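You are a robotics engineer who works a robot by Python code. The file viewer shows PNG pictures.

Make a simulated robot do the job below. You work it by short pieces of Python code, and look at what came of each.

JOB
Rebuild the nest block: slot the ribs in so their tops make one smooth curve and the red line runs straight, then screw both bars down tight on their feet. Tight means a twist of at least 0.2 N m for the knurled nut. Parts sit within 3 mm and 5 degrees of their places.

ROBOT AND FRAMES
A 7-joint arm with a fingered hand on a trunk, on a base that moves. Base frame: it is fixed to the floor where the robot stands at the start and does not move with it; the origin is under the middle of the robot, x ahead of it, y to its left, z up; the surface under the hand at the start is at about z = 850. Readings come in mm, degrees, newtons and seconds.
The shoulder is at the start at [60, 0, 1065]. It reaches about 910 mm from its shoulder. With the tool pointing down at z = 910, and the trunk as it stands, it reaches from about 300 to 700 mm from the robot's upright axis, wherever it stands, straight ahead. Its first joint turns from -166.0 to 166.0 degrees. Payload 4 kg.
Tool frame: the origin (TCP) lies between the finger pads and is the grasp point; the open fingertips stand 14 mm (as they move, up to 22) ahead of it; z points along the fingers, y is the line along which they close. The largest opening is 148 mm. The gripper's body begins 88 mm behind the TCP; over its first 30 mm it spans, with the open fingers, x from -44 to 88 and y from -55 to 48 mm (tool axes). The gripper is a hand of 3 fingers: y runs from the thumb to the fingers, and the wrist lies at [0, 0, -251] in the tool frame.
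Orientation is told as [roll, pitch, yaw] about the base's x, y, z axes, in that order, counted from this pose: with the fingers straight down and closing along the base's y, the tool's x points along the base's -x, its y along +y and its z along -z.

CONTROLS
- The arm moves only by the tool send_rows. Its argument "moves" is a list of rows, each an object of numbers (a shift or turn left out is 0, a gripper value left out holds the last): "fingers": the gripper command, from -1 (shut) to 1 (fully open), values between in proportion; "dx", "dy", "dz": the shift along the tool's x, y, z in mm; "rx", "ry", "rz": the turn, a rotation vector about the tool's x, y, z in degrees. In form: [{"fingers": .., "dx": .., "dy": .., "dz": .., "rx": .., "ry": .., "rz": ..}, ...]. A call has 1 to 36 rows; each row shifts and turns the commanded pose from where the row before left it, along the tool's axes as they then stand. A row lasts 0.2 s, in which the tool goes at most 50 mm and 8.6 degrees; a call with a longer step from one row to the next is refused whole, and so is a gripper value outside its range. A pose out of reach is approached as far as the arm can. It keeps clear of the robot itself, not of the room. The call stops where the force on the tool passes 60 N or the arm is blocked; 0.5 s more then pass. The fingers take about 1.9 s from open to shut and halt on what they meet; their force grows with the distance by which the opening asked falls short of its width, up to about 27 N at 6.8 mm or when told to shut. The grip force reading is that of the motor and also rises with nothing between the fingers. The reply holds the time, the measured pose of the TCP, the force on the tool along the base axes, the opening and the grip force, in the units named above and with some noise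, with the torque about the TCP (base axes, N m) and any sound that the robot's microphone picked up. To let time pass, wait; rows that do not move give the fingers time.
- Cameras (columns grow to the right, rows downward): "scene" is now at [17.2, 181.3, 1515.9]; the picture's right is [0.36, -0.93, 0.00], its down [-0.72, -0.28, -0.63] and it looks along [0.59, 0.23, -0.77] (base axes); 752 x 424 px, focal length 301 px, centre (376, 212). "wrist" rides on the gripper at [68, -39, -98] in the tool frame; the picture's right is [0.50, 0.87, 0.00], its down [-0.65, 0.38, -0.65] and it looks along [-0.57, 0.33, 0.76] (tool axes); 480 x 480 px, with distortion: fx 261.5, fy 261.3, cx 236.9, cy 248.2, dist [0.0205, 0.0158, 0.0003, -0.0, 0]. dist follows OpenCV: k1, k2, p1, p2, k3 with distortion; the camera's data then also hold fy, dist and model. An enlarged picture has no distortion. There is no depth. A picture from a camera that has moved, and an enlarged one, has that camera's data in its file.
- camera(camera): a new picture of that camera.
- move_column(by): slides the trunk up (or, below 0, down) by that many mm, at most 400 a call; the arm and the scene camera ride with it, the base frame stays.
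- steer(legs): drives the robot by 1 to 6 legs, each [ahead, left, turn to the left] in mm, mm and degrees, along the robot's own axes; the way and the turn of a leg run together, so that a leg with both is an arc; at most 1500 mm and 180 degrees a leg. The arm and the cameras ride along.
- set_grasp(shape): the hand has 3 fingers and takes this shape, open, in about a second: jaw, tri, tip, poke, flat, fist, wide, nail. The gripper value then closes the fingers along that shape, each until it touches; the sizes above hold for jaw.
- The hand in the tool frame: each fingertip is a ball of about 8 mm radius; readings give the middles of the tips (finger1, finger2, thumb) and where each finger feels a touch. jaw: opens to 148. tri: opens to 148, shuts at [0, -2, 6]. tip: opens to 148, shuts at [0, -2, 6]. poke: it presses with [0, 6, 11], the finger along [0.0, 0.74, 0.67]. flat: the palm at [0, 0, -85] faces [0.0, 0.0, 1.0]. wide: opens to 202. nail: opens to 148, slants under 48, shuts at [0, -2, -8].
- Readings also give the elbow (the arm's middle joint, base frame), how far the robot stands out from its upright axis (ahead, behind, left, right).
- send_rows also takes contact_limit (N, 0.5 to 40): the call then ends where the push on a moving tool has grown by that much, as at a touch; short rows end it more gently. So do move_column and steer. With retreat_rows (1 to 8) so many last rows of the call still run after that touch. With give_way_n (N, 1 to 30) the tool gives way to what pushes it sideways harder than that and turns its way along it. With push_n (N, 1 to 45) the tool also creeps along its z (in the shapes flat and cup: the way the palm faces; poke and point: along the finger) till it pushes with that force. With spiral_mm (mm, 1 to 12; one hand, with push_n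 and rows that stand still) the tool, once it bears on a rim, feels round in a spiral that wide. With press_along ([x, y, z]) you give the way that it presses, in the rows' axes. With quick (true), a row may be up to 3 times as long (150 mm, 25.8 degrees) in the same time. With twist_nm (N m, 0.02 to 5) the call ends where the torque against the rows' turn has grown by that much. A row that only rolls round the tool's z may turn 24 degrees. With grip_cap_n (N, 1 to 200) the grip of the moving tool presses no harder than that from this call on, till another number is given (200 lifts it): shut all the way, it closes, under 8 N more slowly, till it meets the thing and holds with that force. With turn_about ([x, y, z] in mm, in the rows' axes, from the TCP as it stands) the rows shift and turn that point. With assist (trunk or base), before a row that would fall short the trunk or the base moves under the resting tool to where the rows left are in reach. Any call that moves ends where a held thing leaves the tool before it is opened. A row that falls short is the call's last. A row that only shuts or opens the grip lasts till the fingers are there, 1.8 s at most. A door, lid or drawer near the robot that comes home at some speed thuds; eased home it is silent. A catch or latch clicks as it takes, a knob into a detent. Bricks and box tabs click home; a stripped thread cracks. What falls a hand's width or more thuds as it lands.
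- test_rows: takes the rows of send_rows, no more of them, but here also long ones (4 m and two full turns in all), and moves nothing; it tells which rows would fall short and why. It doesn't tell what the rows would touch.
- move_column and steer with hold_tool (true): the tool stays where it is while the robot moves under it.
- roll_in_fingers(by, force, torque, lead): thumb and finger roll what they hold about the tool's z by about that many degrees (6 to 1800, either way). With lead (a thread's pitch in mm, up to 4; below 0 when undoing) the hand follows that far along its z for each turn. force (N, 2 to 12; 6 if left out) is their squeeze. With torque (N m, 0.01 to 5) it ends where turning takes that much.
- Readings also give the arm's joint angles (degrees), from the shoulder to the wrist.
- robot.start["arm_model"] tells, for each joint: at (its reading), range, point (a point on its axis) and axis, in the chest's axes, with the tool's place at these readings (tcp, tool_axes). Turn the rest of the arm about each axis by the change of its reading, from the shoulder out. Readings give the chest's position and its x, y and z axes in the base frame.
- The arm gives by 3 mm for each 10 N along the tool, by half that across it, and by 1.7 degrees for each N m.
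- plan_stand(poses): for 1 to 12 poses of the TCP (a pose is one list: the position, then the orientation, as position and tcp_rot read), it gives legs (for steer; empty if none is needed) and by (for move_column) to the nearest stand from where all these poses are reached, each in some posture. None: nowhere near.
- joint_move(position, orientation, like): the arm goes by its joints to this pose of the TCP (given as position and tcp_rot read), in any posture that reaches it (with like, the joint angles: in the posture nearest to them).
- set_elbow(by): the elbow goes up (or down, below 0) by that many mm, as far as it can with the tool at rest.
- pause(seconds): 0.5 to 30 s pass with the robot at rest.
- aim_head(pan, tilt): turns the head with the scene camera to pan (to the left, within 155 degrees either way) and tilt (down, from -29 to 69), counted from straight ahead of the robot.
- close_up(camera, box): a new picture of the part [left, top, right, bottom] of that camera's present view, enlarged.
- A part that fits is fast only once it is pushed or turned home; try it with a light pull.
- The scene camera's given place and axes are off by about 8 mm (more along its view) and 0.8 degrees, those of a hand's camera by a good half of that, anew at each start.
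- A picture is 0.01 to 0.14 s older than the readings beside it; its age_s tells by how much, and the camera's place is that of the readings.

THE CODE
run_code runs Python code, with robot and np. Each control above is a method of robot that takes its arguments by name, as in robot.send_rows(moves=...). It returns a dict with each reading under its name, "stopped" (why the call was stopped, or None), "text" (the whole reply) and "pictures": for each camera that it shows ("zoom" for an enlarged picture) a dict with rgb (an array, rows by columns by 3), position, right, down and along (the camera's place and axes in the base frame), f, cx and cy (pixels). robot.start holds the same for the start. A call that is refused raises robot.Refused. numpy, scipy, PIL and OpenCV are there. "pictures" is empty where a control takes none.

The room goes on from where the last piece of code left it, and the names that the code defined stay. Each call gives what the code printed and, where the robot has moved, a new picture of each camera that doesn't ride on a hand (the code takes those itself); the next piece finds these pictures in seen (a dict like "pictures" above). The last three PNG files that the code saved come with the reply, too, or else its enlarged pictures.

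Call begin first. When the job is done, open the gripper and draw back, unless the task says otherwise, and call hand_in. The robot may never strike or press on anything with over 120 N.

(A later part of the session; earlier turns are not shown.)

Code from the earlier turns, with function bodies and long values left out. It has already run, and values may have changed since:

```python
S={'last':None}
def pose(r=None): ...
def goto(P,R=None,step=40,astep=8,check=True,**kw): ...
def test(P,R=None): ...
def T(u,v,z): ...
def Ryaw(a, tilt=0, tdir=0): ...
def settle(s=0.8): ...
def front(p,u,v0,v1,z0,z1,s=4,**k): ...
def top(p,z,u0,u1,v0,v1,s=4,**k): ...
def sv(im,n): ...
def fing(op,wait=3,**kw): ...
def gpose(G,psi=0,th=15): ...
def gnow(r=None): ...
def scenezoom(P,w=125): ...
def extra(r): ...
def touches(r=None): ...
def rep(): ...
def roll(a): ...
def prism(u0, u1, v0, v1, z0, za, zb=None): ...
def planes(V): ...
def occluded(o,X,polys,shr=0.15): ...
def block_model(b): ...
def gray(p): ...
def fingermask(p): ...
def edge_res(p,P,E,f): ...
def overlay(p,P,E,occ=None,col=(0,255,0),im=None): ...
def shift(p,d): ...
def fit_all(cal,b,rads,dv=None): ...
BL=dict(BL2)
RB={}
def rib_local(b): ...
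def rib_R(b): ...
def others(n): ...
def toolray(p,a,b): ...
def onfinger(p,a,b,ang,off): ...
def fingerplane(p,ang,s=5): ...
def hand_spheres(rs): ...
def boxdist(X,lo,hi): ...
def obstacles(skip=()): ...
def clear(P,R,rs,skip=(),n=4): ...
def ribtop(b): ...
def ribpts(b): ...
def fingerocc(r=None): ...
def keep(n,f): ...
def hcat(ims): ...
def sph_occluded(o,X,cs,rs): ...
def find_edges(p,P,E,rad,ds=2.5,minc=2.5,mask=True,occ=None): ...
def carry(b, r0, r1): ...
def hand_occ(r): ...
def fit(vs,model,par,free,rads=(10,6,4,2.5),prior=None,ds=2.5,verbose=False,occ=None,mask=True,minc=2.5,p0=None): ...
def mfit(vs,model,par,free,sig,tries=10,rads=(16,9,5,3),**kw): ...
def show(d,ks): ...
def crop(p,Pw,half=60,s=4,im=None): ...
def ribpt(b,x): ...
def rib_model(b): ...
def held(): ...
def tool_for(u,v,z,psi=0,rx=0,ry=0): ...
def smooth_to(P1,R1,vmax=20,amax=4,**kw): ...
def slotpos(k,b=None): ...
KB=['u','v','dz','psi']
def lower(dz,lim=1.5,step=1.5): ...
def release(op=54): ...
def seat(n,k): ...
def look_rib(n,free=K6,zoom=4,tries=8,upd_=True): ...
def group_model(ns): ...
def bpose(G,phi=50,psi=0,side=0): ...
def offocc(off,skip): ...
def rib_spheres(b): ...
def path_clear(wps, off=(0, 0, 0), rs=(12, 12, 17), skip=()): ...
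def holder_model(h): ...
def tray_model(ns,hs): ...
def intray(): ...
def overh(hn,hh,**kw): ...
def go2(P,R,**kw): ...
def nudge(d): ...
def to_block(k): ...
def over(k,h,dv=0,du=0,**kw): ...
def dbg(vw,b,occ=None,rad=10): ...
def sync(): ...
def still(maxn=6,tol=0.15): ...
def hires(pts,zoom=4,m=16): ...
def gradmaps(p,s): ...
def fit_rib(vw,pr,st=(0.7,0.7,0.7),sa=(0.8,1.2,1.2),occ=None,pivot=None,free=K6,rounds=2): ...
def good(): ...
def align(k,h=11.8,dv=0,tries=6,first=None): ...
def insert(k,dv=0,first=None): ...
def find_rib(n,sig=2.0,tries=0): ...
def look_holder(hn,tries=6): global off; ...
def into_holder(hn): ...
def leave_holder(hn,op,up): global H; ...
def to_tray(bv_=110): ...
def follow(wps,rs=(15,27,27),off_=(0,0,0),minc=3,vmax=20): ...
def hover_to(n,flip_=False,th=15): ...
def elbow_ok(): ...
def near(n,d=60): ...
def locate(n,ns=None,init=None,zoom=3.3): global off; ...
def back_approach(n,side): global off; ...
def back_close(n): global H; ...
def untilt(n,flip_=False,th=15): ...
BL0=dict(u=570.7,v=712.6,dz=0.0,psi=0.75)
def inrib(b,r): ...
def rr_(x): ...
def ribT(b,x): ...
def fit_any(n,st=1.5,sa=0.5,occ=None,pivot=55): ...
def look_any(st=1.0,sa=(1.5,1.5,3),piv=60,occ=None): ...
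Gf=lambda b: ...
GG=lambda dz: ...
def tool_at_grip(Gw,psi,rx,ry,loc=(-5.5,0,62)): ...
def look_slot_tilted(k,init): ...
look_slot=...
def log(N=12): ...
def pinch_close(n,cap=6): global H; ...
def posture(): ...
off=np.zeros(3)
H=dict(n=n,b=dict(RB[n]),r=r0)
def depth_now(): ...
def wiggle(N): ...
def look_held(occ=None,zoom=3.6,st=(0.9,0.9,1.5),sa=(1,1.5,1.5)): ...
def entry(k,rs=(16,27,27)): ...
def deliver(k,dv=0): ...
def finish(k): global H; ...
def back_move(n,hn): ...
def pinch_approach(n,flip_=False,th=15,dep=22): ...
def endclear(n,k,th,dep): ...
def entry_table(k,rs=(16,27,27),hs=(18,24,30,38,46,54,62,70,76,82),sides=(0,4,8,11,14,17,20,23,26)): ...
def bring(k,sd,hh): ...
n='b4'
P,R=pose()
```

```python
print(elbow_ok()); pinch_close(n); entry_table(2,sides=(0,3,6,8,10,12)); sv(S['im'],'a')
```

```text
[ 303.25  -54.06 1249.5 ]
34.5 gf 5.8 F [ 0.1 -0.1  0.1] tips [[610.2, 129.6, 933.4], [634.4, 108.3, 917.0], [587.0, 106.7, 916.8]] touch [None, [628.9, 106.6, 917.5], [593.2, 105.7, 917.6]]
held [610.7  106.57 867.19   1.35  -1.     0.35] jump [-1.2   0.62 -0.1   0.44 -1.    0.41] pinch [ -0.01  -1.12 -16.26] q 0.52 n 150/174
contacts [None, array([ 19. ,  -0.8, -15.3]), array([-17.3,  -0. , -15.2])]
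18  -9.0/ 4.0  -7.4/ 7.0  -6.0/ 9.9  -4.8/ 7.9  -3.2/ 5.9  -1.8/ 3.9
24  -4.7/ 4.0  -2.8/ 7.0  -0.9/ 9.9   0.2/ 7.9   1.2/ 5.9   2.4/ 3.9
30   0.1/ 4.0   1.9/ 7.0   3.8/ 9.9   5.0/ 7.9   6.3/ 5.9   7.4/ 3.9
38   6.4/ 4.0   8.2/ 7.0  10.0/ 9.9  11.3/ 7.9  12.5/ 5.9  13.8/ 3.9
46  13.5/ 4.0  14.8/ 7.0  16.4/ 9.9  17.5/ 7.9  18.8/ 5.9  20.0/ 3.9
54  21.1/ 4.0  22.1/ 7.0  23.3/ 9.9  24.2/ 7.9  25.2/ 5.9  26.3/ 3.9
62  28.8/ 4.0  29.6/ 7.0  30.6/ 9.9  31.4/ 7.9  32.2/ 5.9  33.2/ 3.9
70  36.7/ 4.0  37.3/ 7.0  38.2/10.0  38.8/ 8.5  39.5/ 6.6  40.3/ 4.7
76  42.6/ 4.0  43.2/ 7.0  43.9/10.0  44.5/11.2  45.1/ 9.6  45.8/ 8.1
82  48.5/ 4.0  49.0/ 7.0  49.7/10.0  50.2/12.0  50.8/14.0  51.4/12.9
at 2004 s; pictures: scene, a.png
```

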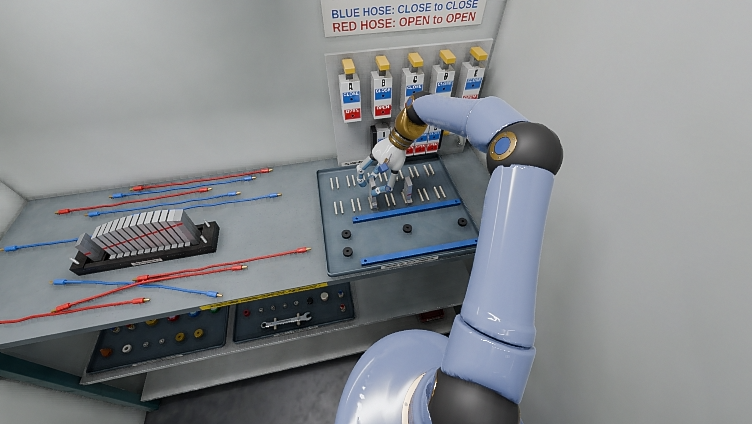

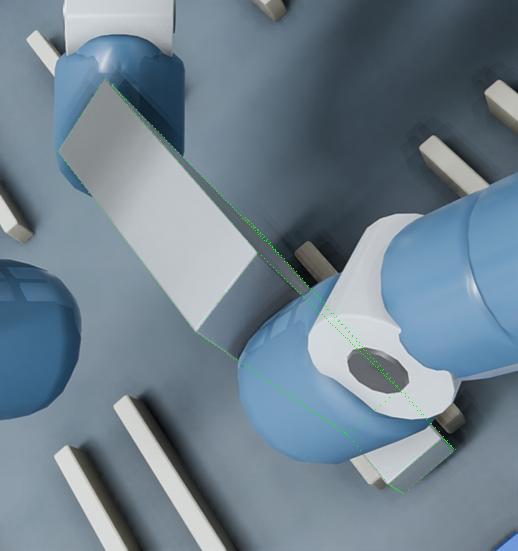

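```python
k=2; bring(2,6,39); s_=slotpos(k)
follow([(s_[0],s_[1]+6,s_[2]+39,BL['psi'])],minc=4,vmax=7)
look_held(); look_slot(k); good(); over(k,26,2,vmax=5); look_slot(k); good(); over(k,13,0.8,vmax=4)
e,a=align(k); rep(); sv(S['im'],'a')
```

```text
path [(11.2, 'table', -1), (26.0, 'table', -1)]
held [487.28 107.72 885.07  -0.13   0.11   0.25] jump [ 0.06  0.15 -0.24  0.02  0.13  0.04] pinch [ -0.13  -1.12 -16.02] q 0.47 n 127/175
path [(29.0, 'table', -1)]
base (array([ -0.52, 699.95]), -1.0)
held [495.41 803.46 884.69  -0.61   0.01  -0.28] jump [-0.2  -0.04  0.27 -0.21 -0.    0.  ] pinch [  0.07  -1.08 -16.29] q 0.65 n 167/190
path [(8.2, 'b1', 11)]
held [489.88 807.8  907.77   0.66   0.02   0.2 ] jump [ 0.02 -0.01 -0.02  0.02 -0.01 -0.01] pinch [  0.06  -1.08 -16.27] q 0.62 n 160/182
path [(8.2, 'endL', -1)]
held [571.36 806.87 907.14   0.8    0.23  -0.13] jump [ 0.    0.24 -0.04  0.08  0.2   0.01] pinch [  0.05  -1.1  -16.22] q 0.58 n 143/175
blk [570.35 713.72   1.03   0.68] n 226/247 | rib-slot [ 2.04  5.15 39.17] ang [ 0.16  0.22 -0.12] q 0.58 n 150/182 F [-0.1  0.5 -0.9]
blk [569.05 713.45   0.61   0.73] n 211/233 | rib-slot [-0.74  2.37 27.56] ang [ 0.    0.07 -0.09] q 0.64 n 142/183 F [-0.  -0.1 -0.9]
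blk [570.44 711.58   1.34   0.69] n 202/227 | rib-slot [ 0.84 -0.56 11.89] ang [ 0.03 -0.19 -0.02] q 0.71 n 162/189 F [-0.3 -0.1 -1.3]
blk [569.75 712.69   0.18   0.71] n 194/225 | rib-slot [-0.1   0.82 12.15] ang [-0.02  0.08 -0.12] q 0.72 n 152/188 F [ 0.1  0.1 -1.2]
blk [570.8  713.08   1.38   0.73] n 201/229 | rib-slot [ 1.06  0.81 11.49] ang [ 0.01  0.16 -0.15] q 0.72 n 153/188 F [ 0.1  0.3 -1. ]
blk [570.88 713.24   1.86   0.77] n 192/222 | rib-slot [-0.83 -0.39 12.  ] ang [ 0.01 -0.22  0.43] q 0.71 n 163/189 F [-0.4  0.2 -1. ]
blk [571.3  713.43   0.59   0.75] n 195/223 | rib-slot [ 0.01 -0.54 12.04] ang [-0.07  0.22 -0.19] q 0.71 n 162/190 F [-0.3  0.2 -1. ]
blk [570.68 713.76   0.57   0.73] n 202/225 | rib-slot [ 0.26 -0.01 11.36] ang [-0.01 -0.19 -0.03] q 0.72 n 163/189 F [-0.  -0.1 -1. ]
34.4 gf 6.4 F [-0.  -0.1 -1. ] tips [[570.2, 824.5, 958.9], [594.4, 803.1, 942.5], [547.0, 801.9, 941.9]] touch [None, [588.3, 801.8, 941.9], [552.7, 801.6, 942.3]]
at 2042 s; pictures: scene, a.png
```

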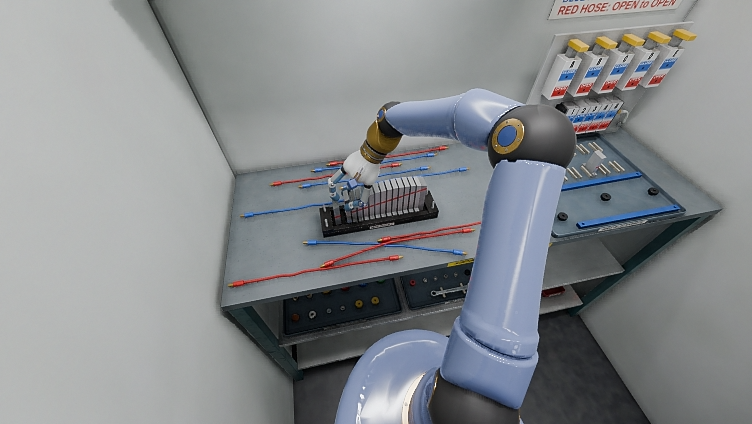

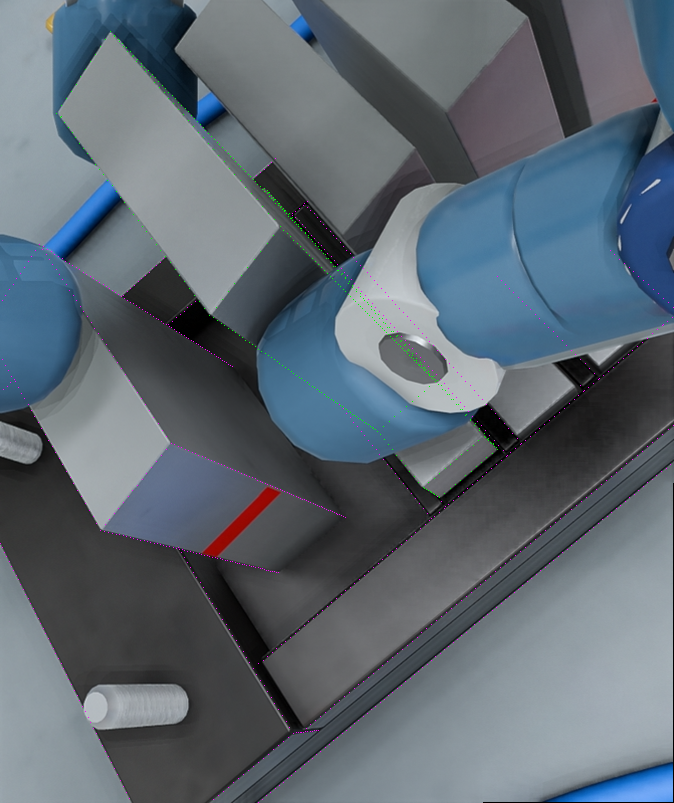

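```python
lower(e[2]-4,lim=2); e,a=look_slot(k); good(); rep()
if e[2]<6.3:
    lower(e[2]-0.5,lim=2,step=1); e,a=look_slot(k); rep()
sv(S['im'],'a')
```

```text
lowered 7.2 stop None F [ 0.17  0.22 -1.18]
blk [570.65 712.8    1.66   0.68] n 175/223 | rib-slot [0.41 0.33 4.38] ang [ 0.07 -0.3  -0.01] q 0.72 n 165/188 F [ 0.2 -0.4 -1.2]
34.4 gf 6.3 F [ 0.2 -0.4 -1.2] tips [[570.4, 824.0, 953.1], [594.6, 802.6, 936.6], [547.2, 801.4, 936.1]] touch [None, [589.9, 801.9, 936.6], [552.6, 800.0, 936.6]]
lowered 6.0 stop None F [ 0.51 -0.41 -1.01]
blk [570.94 713.26  -0.16   0.76] n 189/218 | rib-slot [0.2  0.16 0.44] ang [-0.04 -0.03 -0.69] q 0.74 n 155/175 F [ 0.2  0.1 -0.9]
34.2 gf 5.4 F [ 0.2  0.1 -0.9] tips [[569.6, 824.0, 947.2], [593.8, 802.5, 930.9], [546.4, 801.3, 930.2]] touch [None, [588.5, 801.0, 930.7], [552.4, 801.3, 930.6]]
at 2047 s; pictures: scene, a.png
```

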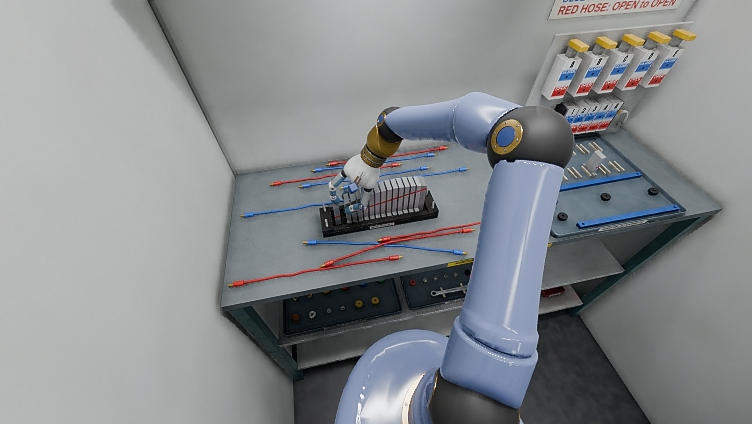

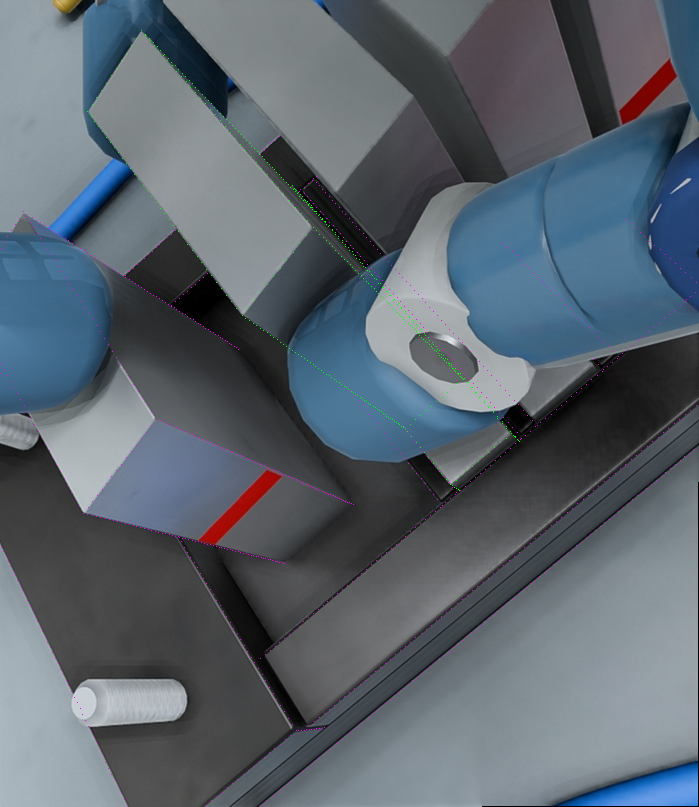

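```python
finish(2); im3=S['im']
to_tray(90); n='f5'; print(elbow_ok(),S['last']['joint angles'])
fing(54,1,grip_cap_n=200); hover_to(n,False,31); print(elbow_ok()); pinch_approach(n,False,31,15.5); print(elbow_ok()); sv(hcat([im3,S['im']]),'a')
```

```text
b4 at [569.27 801.42 866.93   0.68   0.02   0.01] jump [-0.5   0.17  0.16 -0.08] q 0.69 n 117/136
base (array([ 4.88, 85.8 ]), -1.3000000000000007) [544.0, 294.0, 325.0, 313.0]
[ 166.73   10.97 1380.3 ] [44.0, 17.4, 44.5, 102.3, 3.4, 65.5, -33.1]
[ 292.93  -71.19 1261.  ]
clear [(43.5, 'table', 12), (66.2, 'valves', 10)]
f5 at [613.11   2.44 852.7    0.23  -0.1    0.08] jump [ 1.04  2.41 -0.8   0.23] q 0.58 n 110/138
f5 at [611.77   2.66 854.52   0.32  -0.08   0.03] jump [-1.35  0.23  1.82  0.09] q 0.65 n 125/185
f5 at [611.86   1.83 853.63   0.07  -0.07   0.09] jump [ 0.09 -0.84 -0.88 -0.25] q 0.58 n 142/185
pinch point error [0.05 0.14 0.69]
[ 303.51  -87.12 1232.1 ]
at 2075 s; pictures: scene, a.png
```

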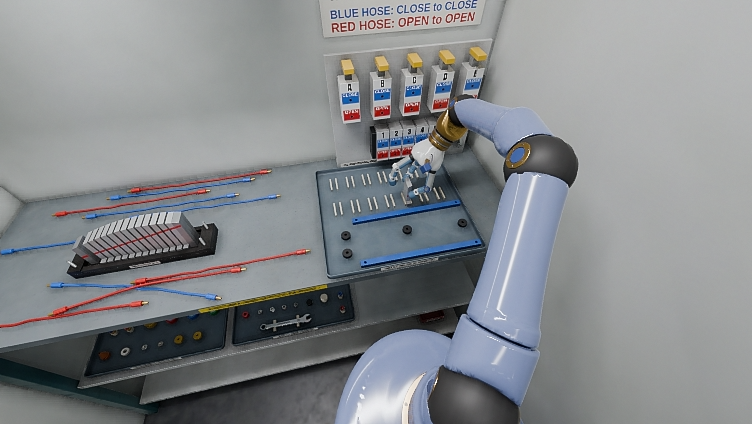

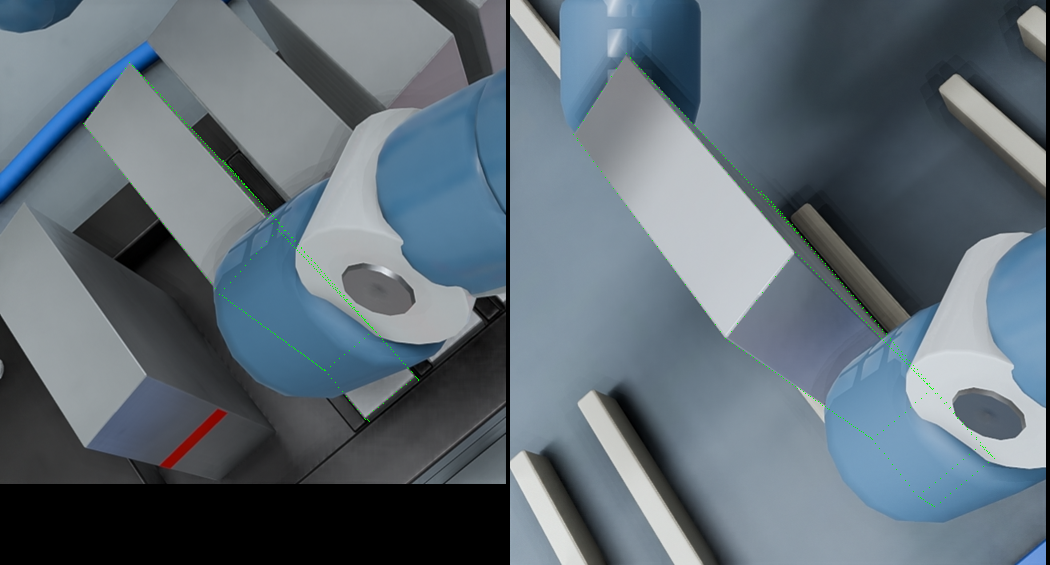

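```python
pinch_close(n); k=1; bring(1,0,30); s_=slotpos(k)
follow([(490,s_[1]+1,s_[2]+87,BL['psi']),(s_[0],s_[1]+1,s_[2]+87,BL['psi'])],minc=4,vmax=8)
look_held(); look_slot(k); rep(); sv(S['im'],'a')
```

```text
34.9 gf 6.5 F [-0.3 -0.2  0.1] tips [[612.0, 25.3, 929.1], [636.9, 1.9, 911.3], [589.5, 1.2, 911.8]] touch [None, [632.3, 2.1, 911.3], [595.7, 1.6, 911.6]]
held [614.22   5.51 863.99   1.06   2.44  -3.22] jump [ 1.84  4.92 -2.21  0.97  2.42 -3.17] pinch [  1.51  -1.66 -12.47] q 0.47 n 106/133
contacts [None, array([ 20.6,  -1. , -13.8]), array([-15.1,   0. , -11.1])]
path [(8.0, 'table', -1), (26.0, 'table', -1)]
held [487.5    4.98 885.55   2.15  -0.09   0.72] jump [ 0.1  -1.34 -1.77  2.36 -0.1   0.62] pinch [  0.72  -0.47 -10.69] q 0.47 n 53/71
path [(29.0, 'table', -1)]
base (array([ -1.  , 696.15]), -1.5)
held [482.5  812.84 880.3   -3.08  -1.96   2.98] jump [-2.28 -1.85 -4.43 -3.2  -2.1   2.8 ] pinch [-0.21 -1.07 -6.19] q 0.62 n 145/172
Traceback (most recent call last):
  File "code129", line 1, in <module>
    pinch_close(n); k=1; bring(1,0,30); s_=slotpos(k)
                         ~~~~~^^^^^^^^
  File "code118", line 19, in bring
    look_held(); posture(); follow([(490,s_[1]+sd,s_[2]+hh,BL['psi'])],vmax=8); look_held()
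    ~~~~~~~~~^^
  File "code98", line 12, in look_held
    if f['z']-pr['z']<-4: sv(S['im'],'a'); raise RuntimeError('slipped')
                                           ^^^^^^^^^^^^^^^^^^^^^^^^^^^^^
RuntimeError: slipped
at 2100 s; pictures: scene, a.png
```

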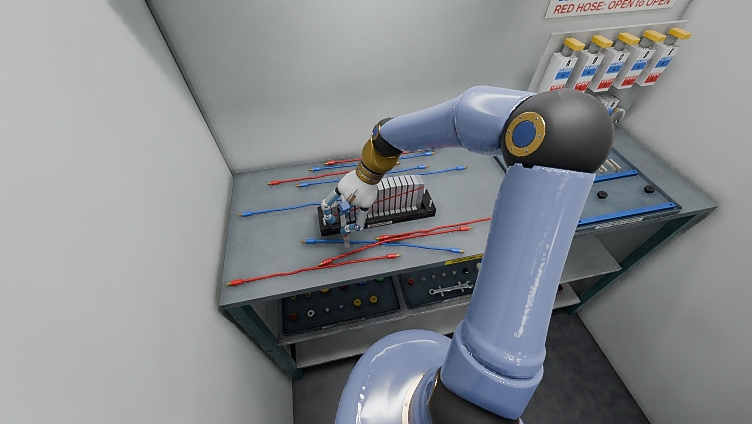

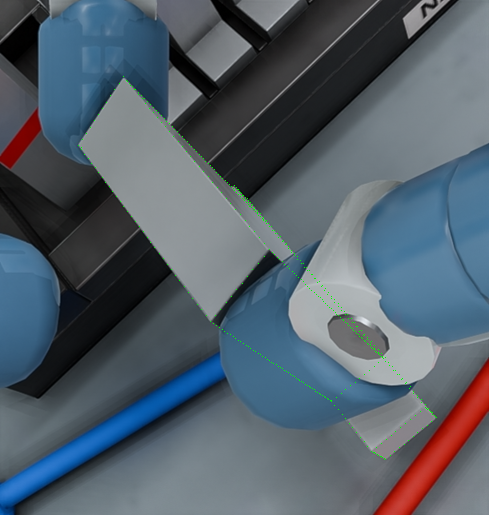

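```python
print(inrib(H['b'],S['last'])[0], S['last']['opening'], S['last']['gripper_force'])
sv(hcat([top(S['wp'],852,390,560,960,720,s=3), S['wp']['rgb'][::-1,::-1]]),'a')
```

```text
[None, array([19.4, -0.2, -5.6]), array([-17. ,  -0.9,  -5. ])] 34.8 5.9
at 2100 s; pictures: a.png
```

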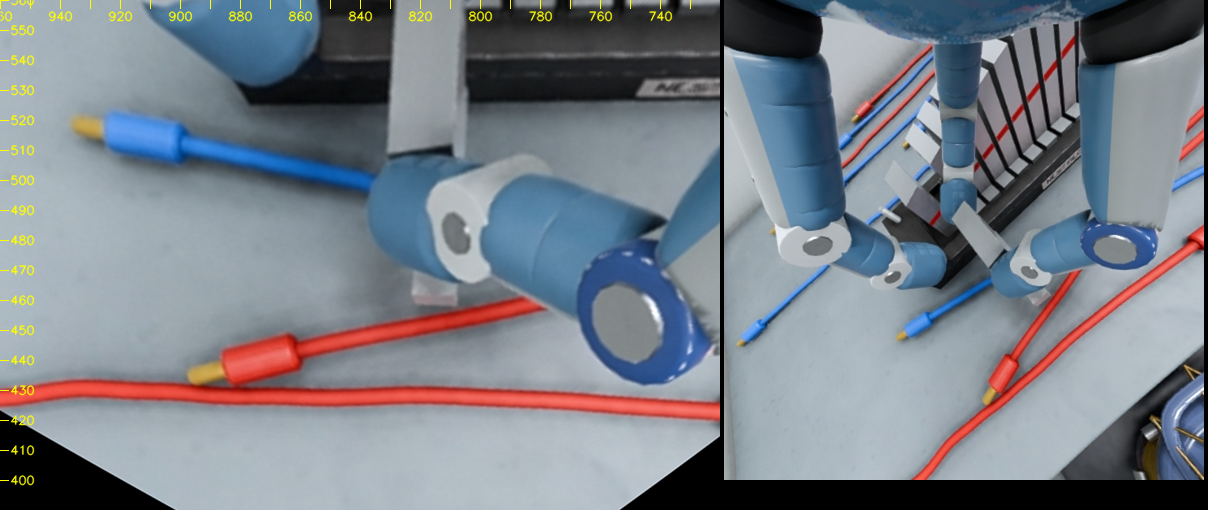

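```python
P,R=tool_for(472,921,871,0); print(test(P,R)[:200])
go2(P,R,vmax=8,amax=2)
P,R=tool_for(472,921,857,0); smooth_to(P,R,vmax=3); still(); vw,f=look_held(); rep()
sv(hcat([S['im'],top(S['wp'],852,390,560,1000,820,s=3)]),'a')
```

```text
every row is in reach
fingertips at the last pose, as now bent (base frame): [[214.0, 1033.0, 955.0], [245.0, 1017.0, 937.0], [199.0, 1005.0, 937.0]]
held [472.52 921.24 855.24   0.    -0.54  -1.17] jump [ 0.92 -0.11 -0.1  -0.1  -0.12 -1.04] pinch [ 0.07 -1.1  -6.08] q 0.64 n 133/161
34.4 gf 5.6 F [-0.3 -0.  -1.2] tips [[470.9, 945.0, 940.3], [496.1, 922.3, 923.0], [448.5, 920.9, 923.2]] touch [None, [491.2, 922.0, 922.9], [454.3, 921.6, 922.3]]
at 2108 s; pictures: scene, a.png
```

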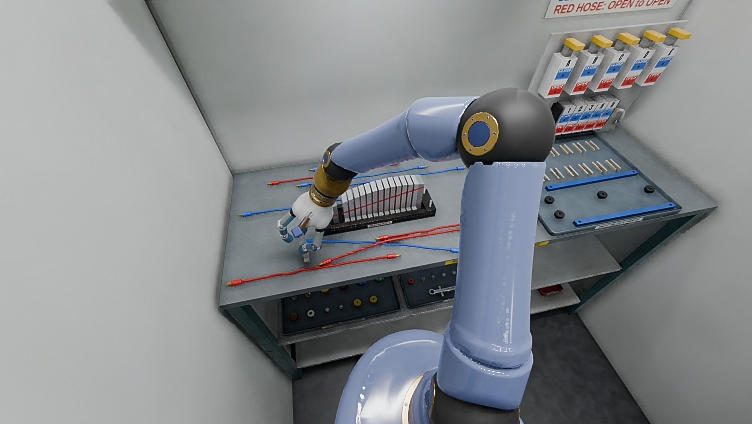

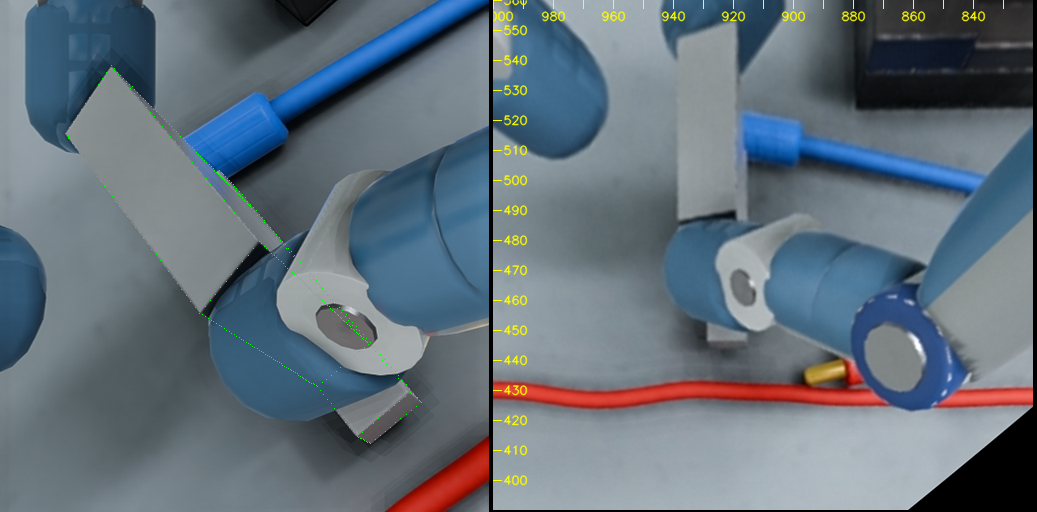

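```python
smooth_to(*tool_for(472,921,854,0),vmax=3); still(); vw,f=look_held()
lower(f['z']-847,lim=1.5,step=1); still(); vw,f=look_held(); rep()
if abs(f['rx'])<1.5 and f['z']<851:
    fing(44,4); still(); rep(); H={}
    RB[n].update(rx=0,ry=0); f=find_rib(n,1.0); print(gnow()-ribtop(RB[n]))
sv(S['im'],'a')
```

```text
held [470.39 918.3  854.35  -1.16  -0.38   1.01] jump [-1.61 -1.02 -0.49 -1.11 -0.54  1.32] pinch [ 0.15 -0.7  -5.59] q 0.65 n 144/167
lowered 6.4 stop stopped in row 8: the force on the tool changed by as much as was asked; the commanded pose now lies on the row's line, as far along as the tool got F [-0.38 -0.15  0.36]
held [473.76 919.08 849.99  -0.43  -0.07  -0.14] jump [ 1.25  0.67  0.54  0.77  0.34 -1.06] pinch [ 0.13 -0.98 -6.14] q 0.64 n 137/165
34.3 gf 6.4 F [-0.2 -0.4  0.7] tips [[473.7, 942.2, 935.3], [497.7, 918.1, 916.8], [450.8, 919.5, 917.1]] touch [None, [493.0, 919.3, 916.5], [455.7, 918.6, 917.3]]
43.5 gf 0.0 F [ 0.1 -0.1  0. ] tips [[472.2, 955.6, 939.7], [498.9, 918.4, 915.9], [446.3, 917.2, 916.8]] touch [None, None, None]
f5 at [471.79 918.22 850.04  -0.4   -0.1   -0.04] jump [-1.97 -0.86  0.05  0.03] q 0.64 n 144/171
[ 0.35  0.2  -6.42]
at 2116 s; pictures: scene, a.png
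```

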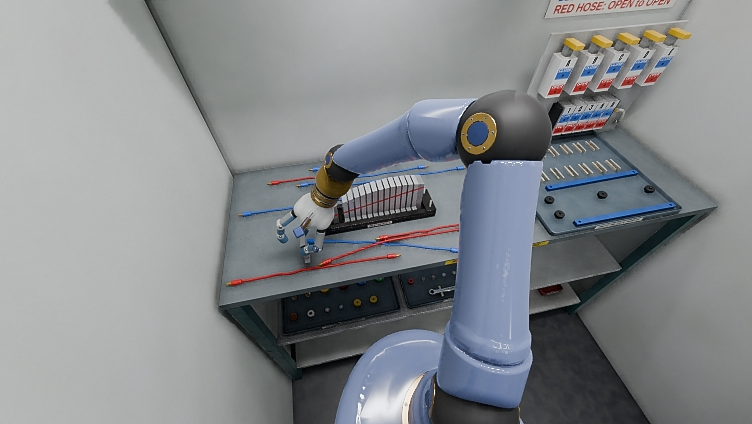

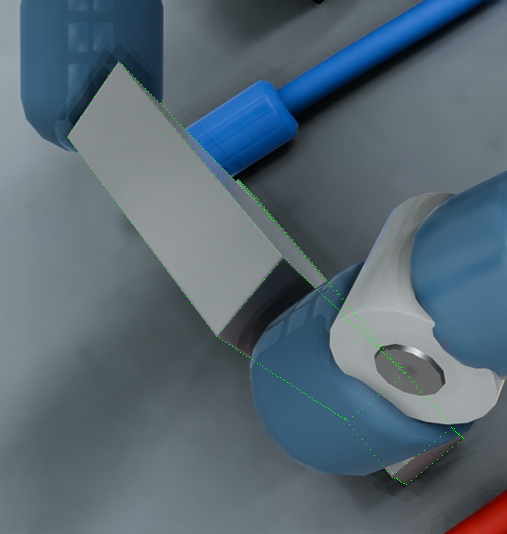

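```python
fing(52,3); still()
aim=np.array([0,0.0,-14.5]); GG=lambda dz: gpose(ribtop(RB[n])+aim+[0,0,dz],RB[n]['psi'],31)
r=goto(*GG(0),step=2,contact_limit=2); find_rib(n,1.0)
for i in range(5):
    d=gnow()-(ribtop(RB[n])+aim)
    if abs(d[0])<0.6 and abs(d[1])<0.6 and abs(d[2])<1.0: break
    smooth_to(*GG(0)); find_rib(n,0.8)
print('err',gnow()-(ribtop(RB[n])+aim))
r0=S['last']; fing(45,2,grip_cap_n=6); fing(27,5,grip_cap_n=6); settle(1.5); rep(); H=dict(n=n,b=dict(RB[n]),r=r0); still(); look_held()
P,R=pose(); goto(P+[0,0,4],R,step=1.5); still(); look_held(); rep(); sv(S['im'],'a')
```

```text
f5 at [472.15 919.43 849.42  -0.44  -0.05  -0.11] jump [ 0.37  1.2  -0.61 -0.04] q 0.67 n 171/188
err [-0.33 -0.29  0.14]
35.2 gf 6.0 F [ 0.1 -0.  -0.1] tips [[471.7, 942.4, 926.0], [496.9, 919.7, 908.3], [449.7, 919.4, 908.7]] touch [None, [491.9, 919.1, 908.7], [455.4, 919.1, 909.3]]
held [472.29 921.19 849.59   0.59  -0.08  -0.45] jump [ 0.05  1.77  0.37  1.02 -0.08 -0.45] pinch [  0.05  -2.15 -14.73] q 0.66 n 155/174
held [472.26 919.82 853.21   0.53  -0.28  -0.38] jump [-0.1  -0.24 -0.01 -0.01 -0.21  0.01] pinch [  0.14  -2.12 -14.73] q 0.65 n 149/172
35.3 gf 6.0 F [-0.2  0.1 -1. ] tips [[471.5, 942.1, 929.5], [496.7, 919.4, 911.8], [449.5, 919.1, 912.2]] touch [None, [491.1, 918.7, 911.3], [456.1, 919.4, 911.8]]
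at 2126 s; pictures: scene, a.png
```

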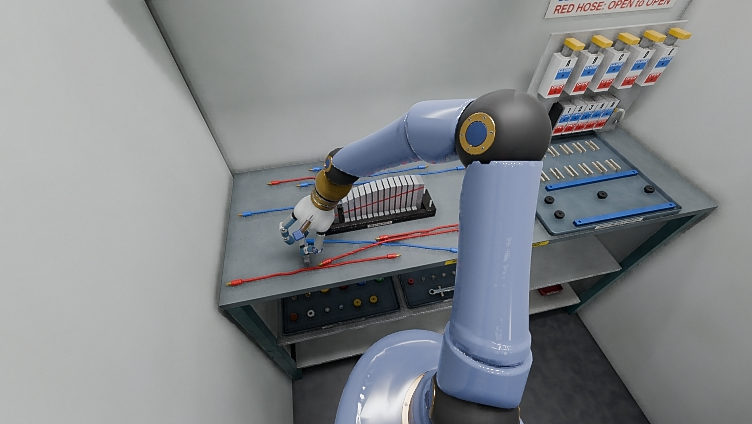

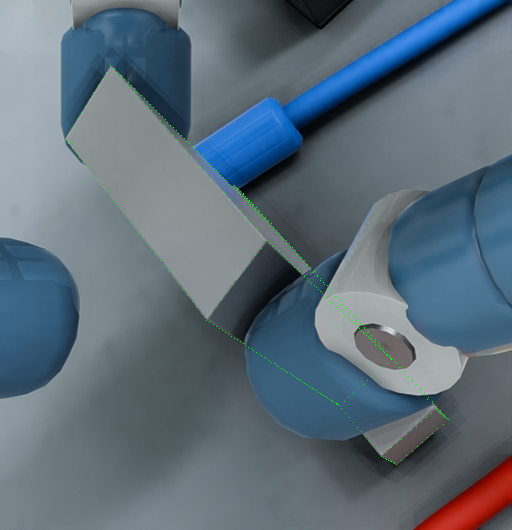

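```python
k=1; s_=slotpos(k)
smooth_to(*tool_for(472,920,885,0),vmax=6); still(); look_held()
follow([(490,s_[1]+1,s_[2]+30,BL['psi'])],vmax=10); still(); look_held()
follow([(490,s_[1]+1,s_[2]+87,BL['psi']),(s_[0],s_[1]+1,s_[2]+87,BL['psi'])],minc=4,vmax=8)
still(); look_held(); look_slot(k); rep(); sv(S['im'],'a')
```

```text
held [471.44 921.67 884.34  -0.33   0.23   0.57] jump [-0.99 -0.49 -0.02 -0.3  -0.09  0.74] pinch [  0.38  -1.71 -14.71] q 0.52 n 127/169
path [(18.6, 'f2', 11)]
held [488.91 817.74 896.29   0.59  -0.13   0.08] jump [-0.03  0.01  0.05  0.05  0.   -0.01] pinch [  0.43  -1.72 -14.76] q 0.63 n 149/177
path [(19.1, 'f2', 11), (8.6, 'b4', -1)]
held [571.14 817.54 955.03   0.72   0.2   -0.16] jump [-0.   -0.02 -0.08  0.09 -0.03  0.05] pinch [  0.38  -1.73 -14.68] q 0.55 n 132/163
blk [570.89 712.85   0.39   0.55] n 200/233 | rib-slot [ 1.33  0.7  87.65] ang [ 0.12  0.22 -0.25] q 0.55 n 135/165 F [-0.3 -0.  -1.1]
36.8 gf 5.7 F [-0.3 -0.  -1.1] tips [[570.5, 839.5, 1031.6], [595.9, 816.4, 1013.0], [548.0, 816.2, 1013.4]] touch [None, [589.6, 816.0, 1014.0], [553.3, 815.6, 1014.1]]
at 2143 s; pictures: scene, a.png
```

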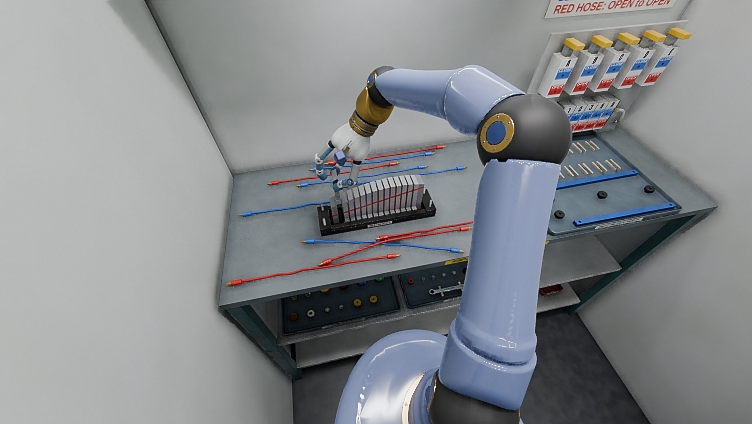

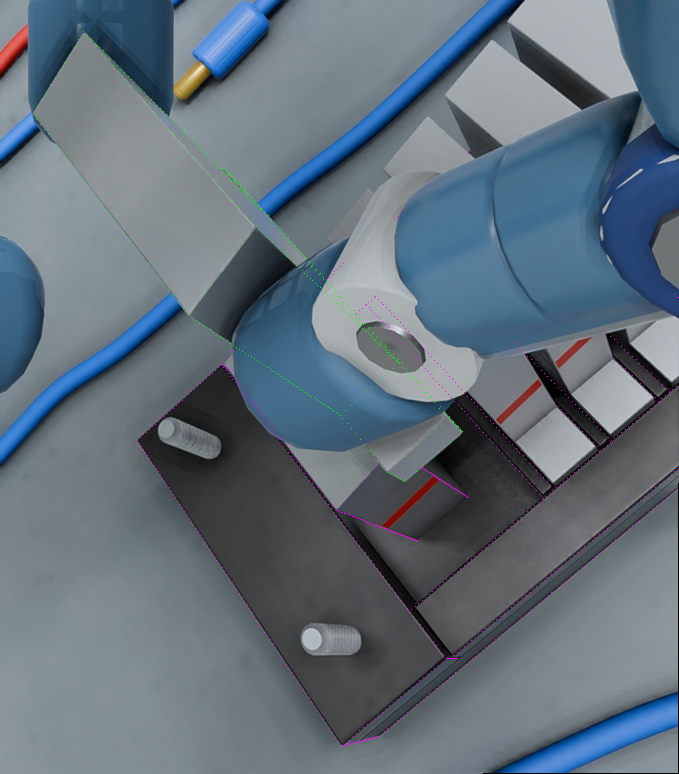

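```python
over(k,81,-1.5,vmax=4); e,a=look_slot(k)
for i in range(4):
    if abs(e[1]+1.6)<0.7 and abs(e[0])<1 and abs(a[0])<0.8 and abs(a[1])<0.6: break
    over(k,81,-1.6,vmax=4); e,a=look_slot(k)
st=lower(e[2]-62,lim=1.5,step=2); e,a=look_slot(k)
if not st and abs(e[1]+1.6)<1.3:
    st=lower(e[2]-34,lim=1.5,step=2.5); e,a=look_slot(k)
rep(); sv(S['im'],'a')
```

```text
blk [570.34 713.35   1.5    0.72] n 213/233 | rib-slot [ 0.36 -1.23 80.37] ang [-0.16  0.1  -0.66] q 0.55 n 132/166 F [-0.   0.  -1.1]
lowered 20.7 stop None F [ 0.06 -0.01 -0.98]
blk [569.97 712.87   0.22   0.69] n 177/196 | rib-slot [-1.32 -1.7  60.61] ang [-0.74  0.09 -0.56] q 0.44 n 88/149 F [ 0.2 -0.3 -0.7]
lowered 26.0 stop None F [-0.28 -0.07 -1.03]
blk [571.   713.36   0.69   0.66] n 170/191 | rib-slot [-0.01 -0.99 30.71] ang [-1.49 -0.35  0.07] q 0.55 n 143/177 F [ 0.4 -0.5 -1. ]
35.3 gf 6.1 F [ 0.4 -0.5 -1. ] tips [[569.5, 838.9, 979.7], [594.8, 815.0, 961.3], [547.0, 816.3, 961.6]] touch [None, [588.5, 815.1, 961.3], [552.6, 815.3, 960.6]]
at 2152 s; pictures: scene, a.png
```

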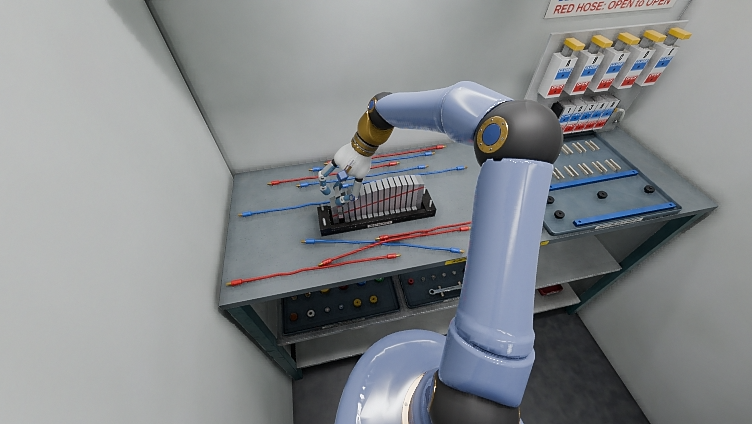

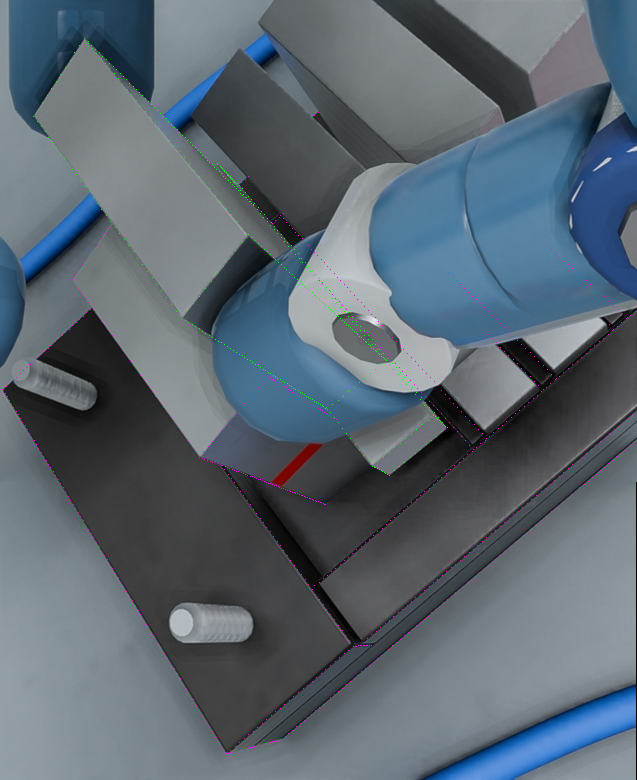

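```python
over(k,20,-1.0,vmax=3,contact_limit=2); e,a=look_slot(k)
over(k,12,-0.4,vmax=3,contact_limit=2); e,a=look_slot(k)
for i in range(4):
    if abs(e[1]+0.1)<0.45 and abs(e[0])<0.7 and abs(a[0])<0.8 and abs(a[1])<0.8 and abs(a[2])<1.2 and e[2]>9.3: break
    over(k,12,-0.2,vmax=3); e,a=look_slot(k)
rep(); sv(S['im'],'a')
```

```text
blk [569.78 712.26   0.49   0.65] n 161/180 | rib-slot [-0.14 -1.12 19.99] ang [ 0.34 -0.15  0.46] q 0.68 n 136/174 F [-0.3 -0.1 -0.8]
blk [570.17 712.98  -0.03   0.64] n 152/178 | rib-slot [ 0.18 -0.37 12.31] ang [-0.14  0.15 -0.2 ] q 0.70 n 148/170 F [ 0.2 -0.3 -0.9]
35.3 gf 5.5 F [ 0.2 -0.3 -0.9] tips [[567.7, 838.3, 960.3], [593.6, 815.4, 942.6], [546.6, 816.0, 941.5]] touch [None, [589.0, 815.4, 943.0], [551.9, 814.9, 941.7]]
at 2158 s; pictures: scene, a.png
```

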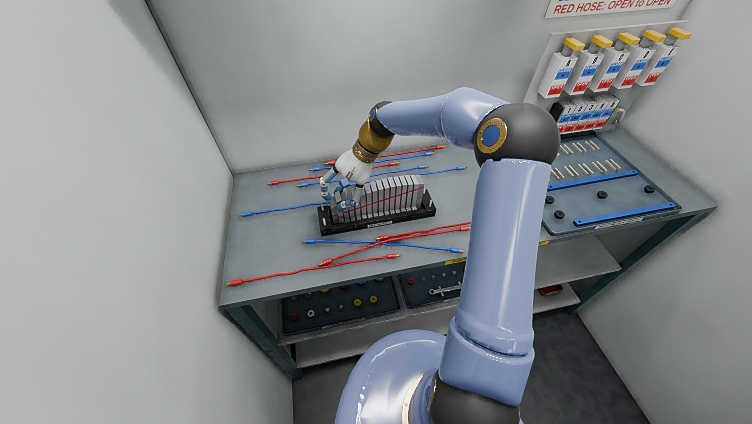

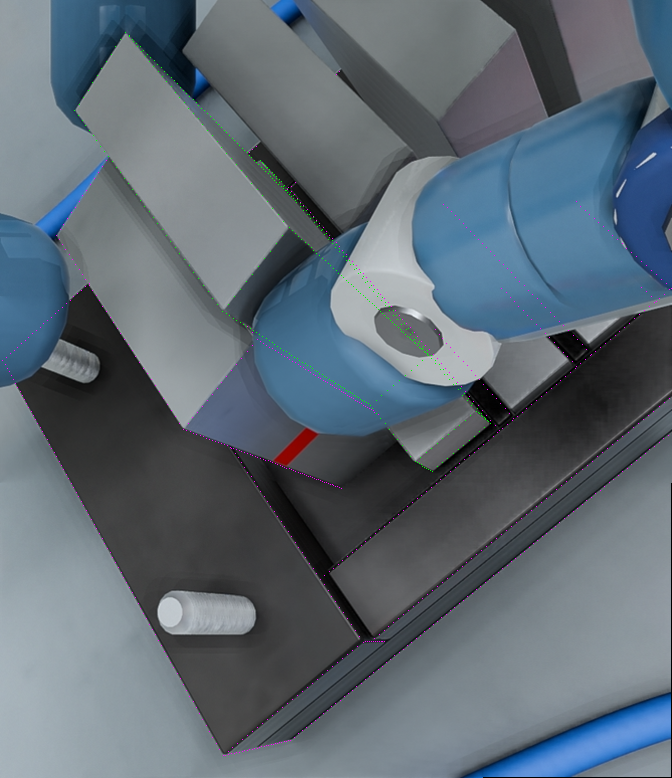

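```python
lower(e[2]-4,lim=2); e,a=look_slot(k); rep()
if e[2]<6.3:
    lower(e[2]+0.8,lim=2,step=1); e,a=look_slot(k); rep()
sv(S['im'],'a')
```

```text
lowered 9.2 stop None F [ 0.28 -0.06 -1.15]
blk [570.47 713.83  -0.23   0.56] n 164/187 | rib-slot [0.51 0.05 3.95] ang [-0.03  0.36 -0.4 ] q 0.70 n 145/171 F [ 0.2  0.3 -1. ]
35.3 gf 6.2 F [ 0.2  0.3 -1. ] tips [[568.1, 839.3, 951.9], [594.0, 816.4, 934.2], [546.9, 817.0, 933.0]] touch [None, [588.9, 816.7, 933.3], [552.8, 816.3, 933.9]]
lowered 4.8 stop None F [-0.21  0.1   0.12]
blk [569.97 712.73  -0.34   0.85] n 162/185 | rib-slot [-0.3  -0.18  0.98] ang [-0.15  0.85 -0.01] q 0.71 n 128/162 F [-0.   0.1  0.7]
35.7 gf 6.3 F [-0.   0.1  0.7] tips [[566.6, 837.4, 948.5], [592.5, 814.5, 930.7], [545.4, 815.0, 929.7]] touch [None, [587.2, 814.5, 930.3], [551.6, 815.1, 930.2]]
at 2163 s; pictures: scene, a.png
```

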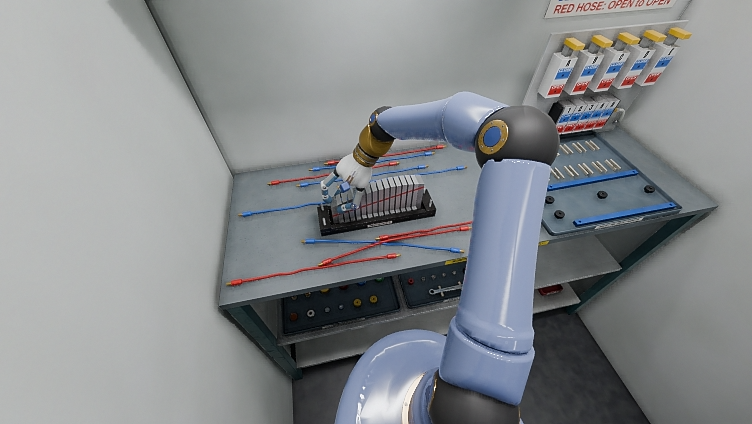

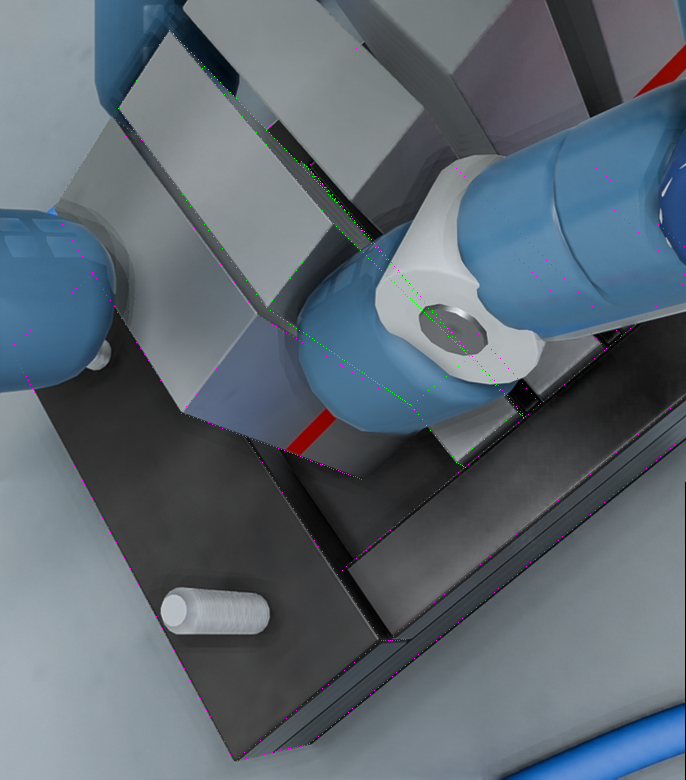

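```python
finish(1)
P,R=pose(); smooth_to(P+T(-10,0,45),R)
print(S['last']['joint angles'])
z=scenezoom(T(560,712,915),w=135); sv(z['rgb'],'a'); sv(S['im'],'b')
```

```text
f5 at [569.47 817.53 866.83   1.16   0.05  -0.05] jump [1.05 0.81 0.23 0.31] q 0.68 n 106/126
[29.9, 36.3, 46.2, 87.4, 7.1, 61.2, -26.4]
at 2171 s; pictures: scene, a.png, b.png
```

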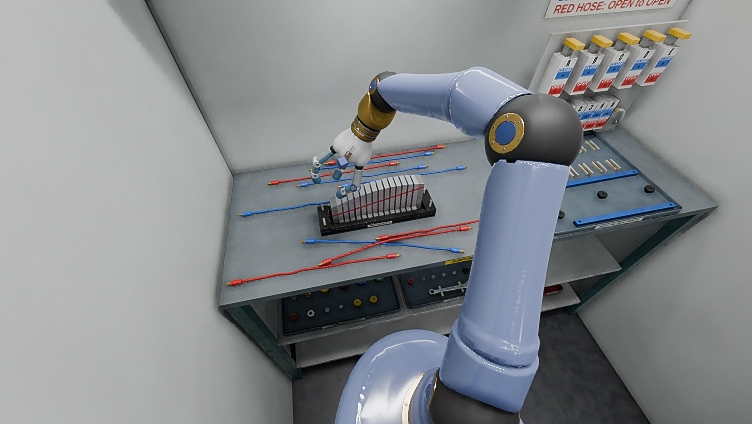

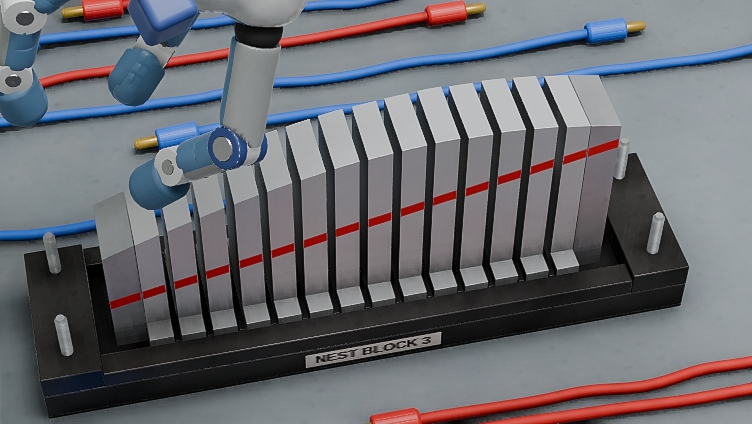

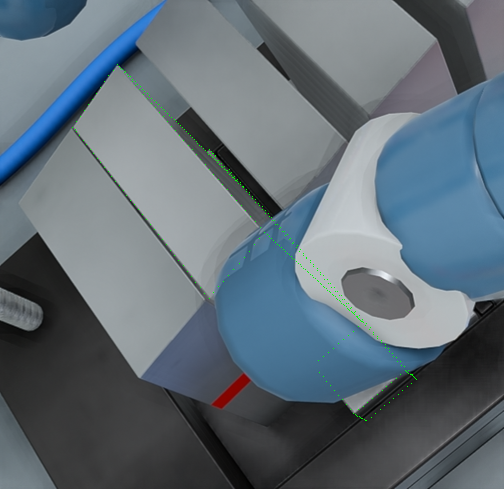

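```python
P,R=pose(); smooth_to(P+T(-20,0,30),R)
go2(T(480,712,1030),Ryaw(-30,22,0),vmax=25,amax=6); fing(130,4,grip_cap_n=200); still(); print(S['last']['joint angles'])
pts=[T(u,v,z) for u in (528,612) for v in (545,880) for z in (860,975)]
vwF=hires(pts,zoom=4,m=4)
g=mfit([vwF],block_model,{**BL,**BL0},KB,[1,1.2,.5,.1],occ=others('x'),prior={'dz':1.0,'psi':8},ds=3,tries=12,rads=(10,6,4,2.5)); show(g,KB)
sv(front(vwF,g['u']-18,850,575,860,990,s=4.5),'a'); sv(vwF['rgb'][::-1,::-1],'b')
```

```text
[43.8, 0.1, 48.0, 121.9, -1.7, 36.3, -55.8]
{'u': 570.72, 'v': 711.07, 'dz': -0.33, 'psi': 0.85, 'med': 0.63, 'n': 438.0, 'N': 582.0, 'sc': 118.47}
at 2179 s; pictures: scene, a.png, b.png
```

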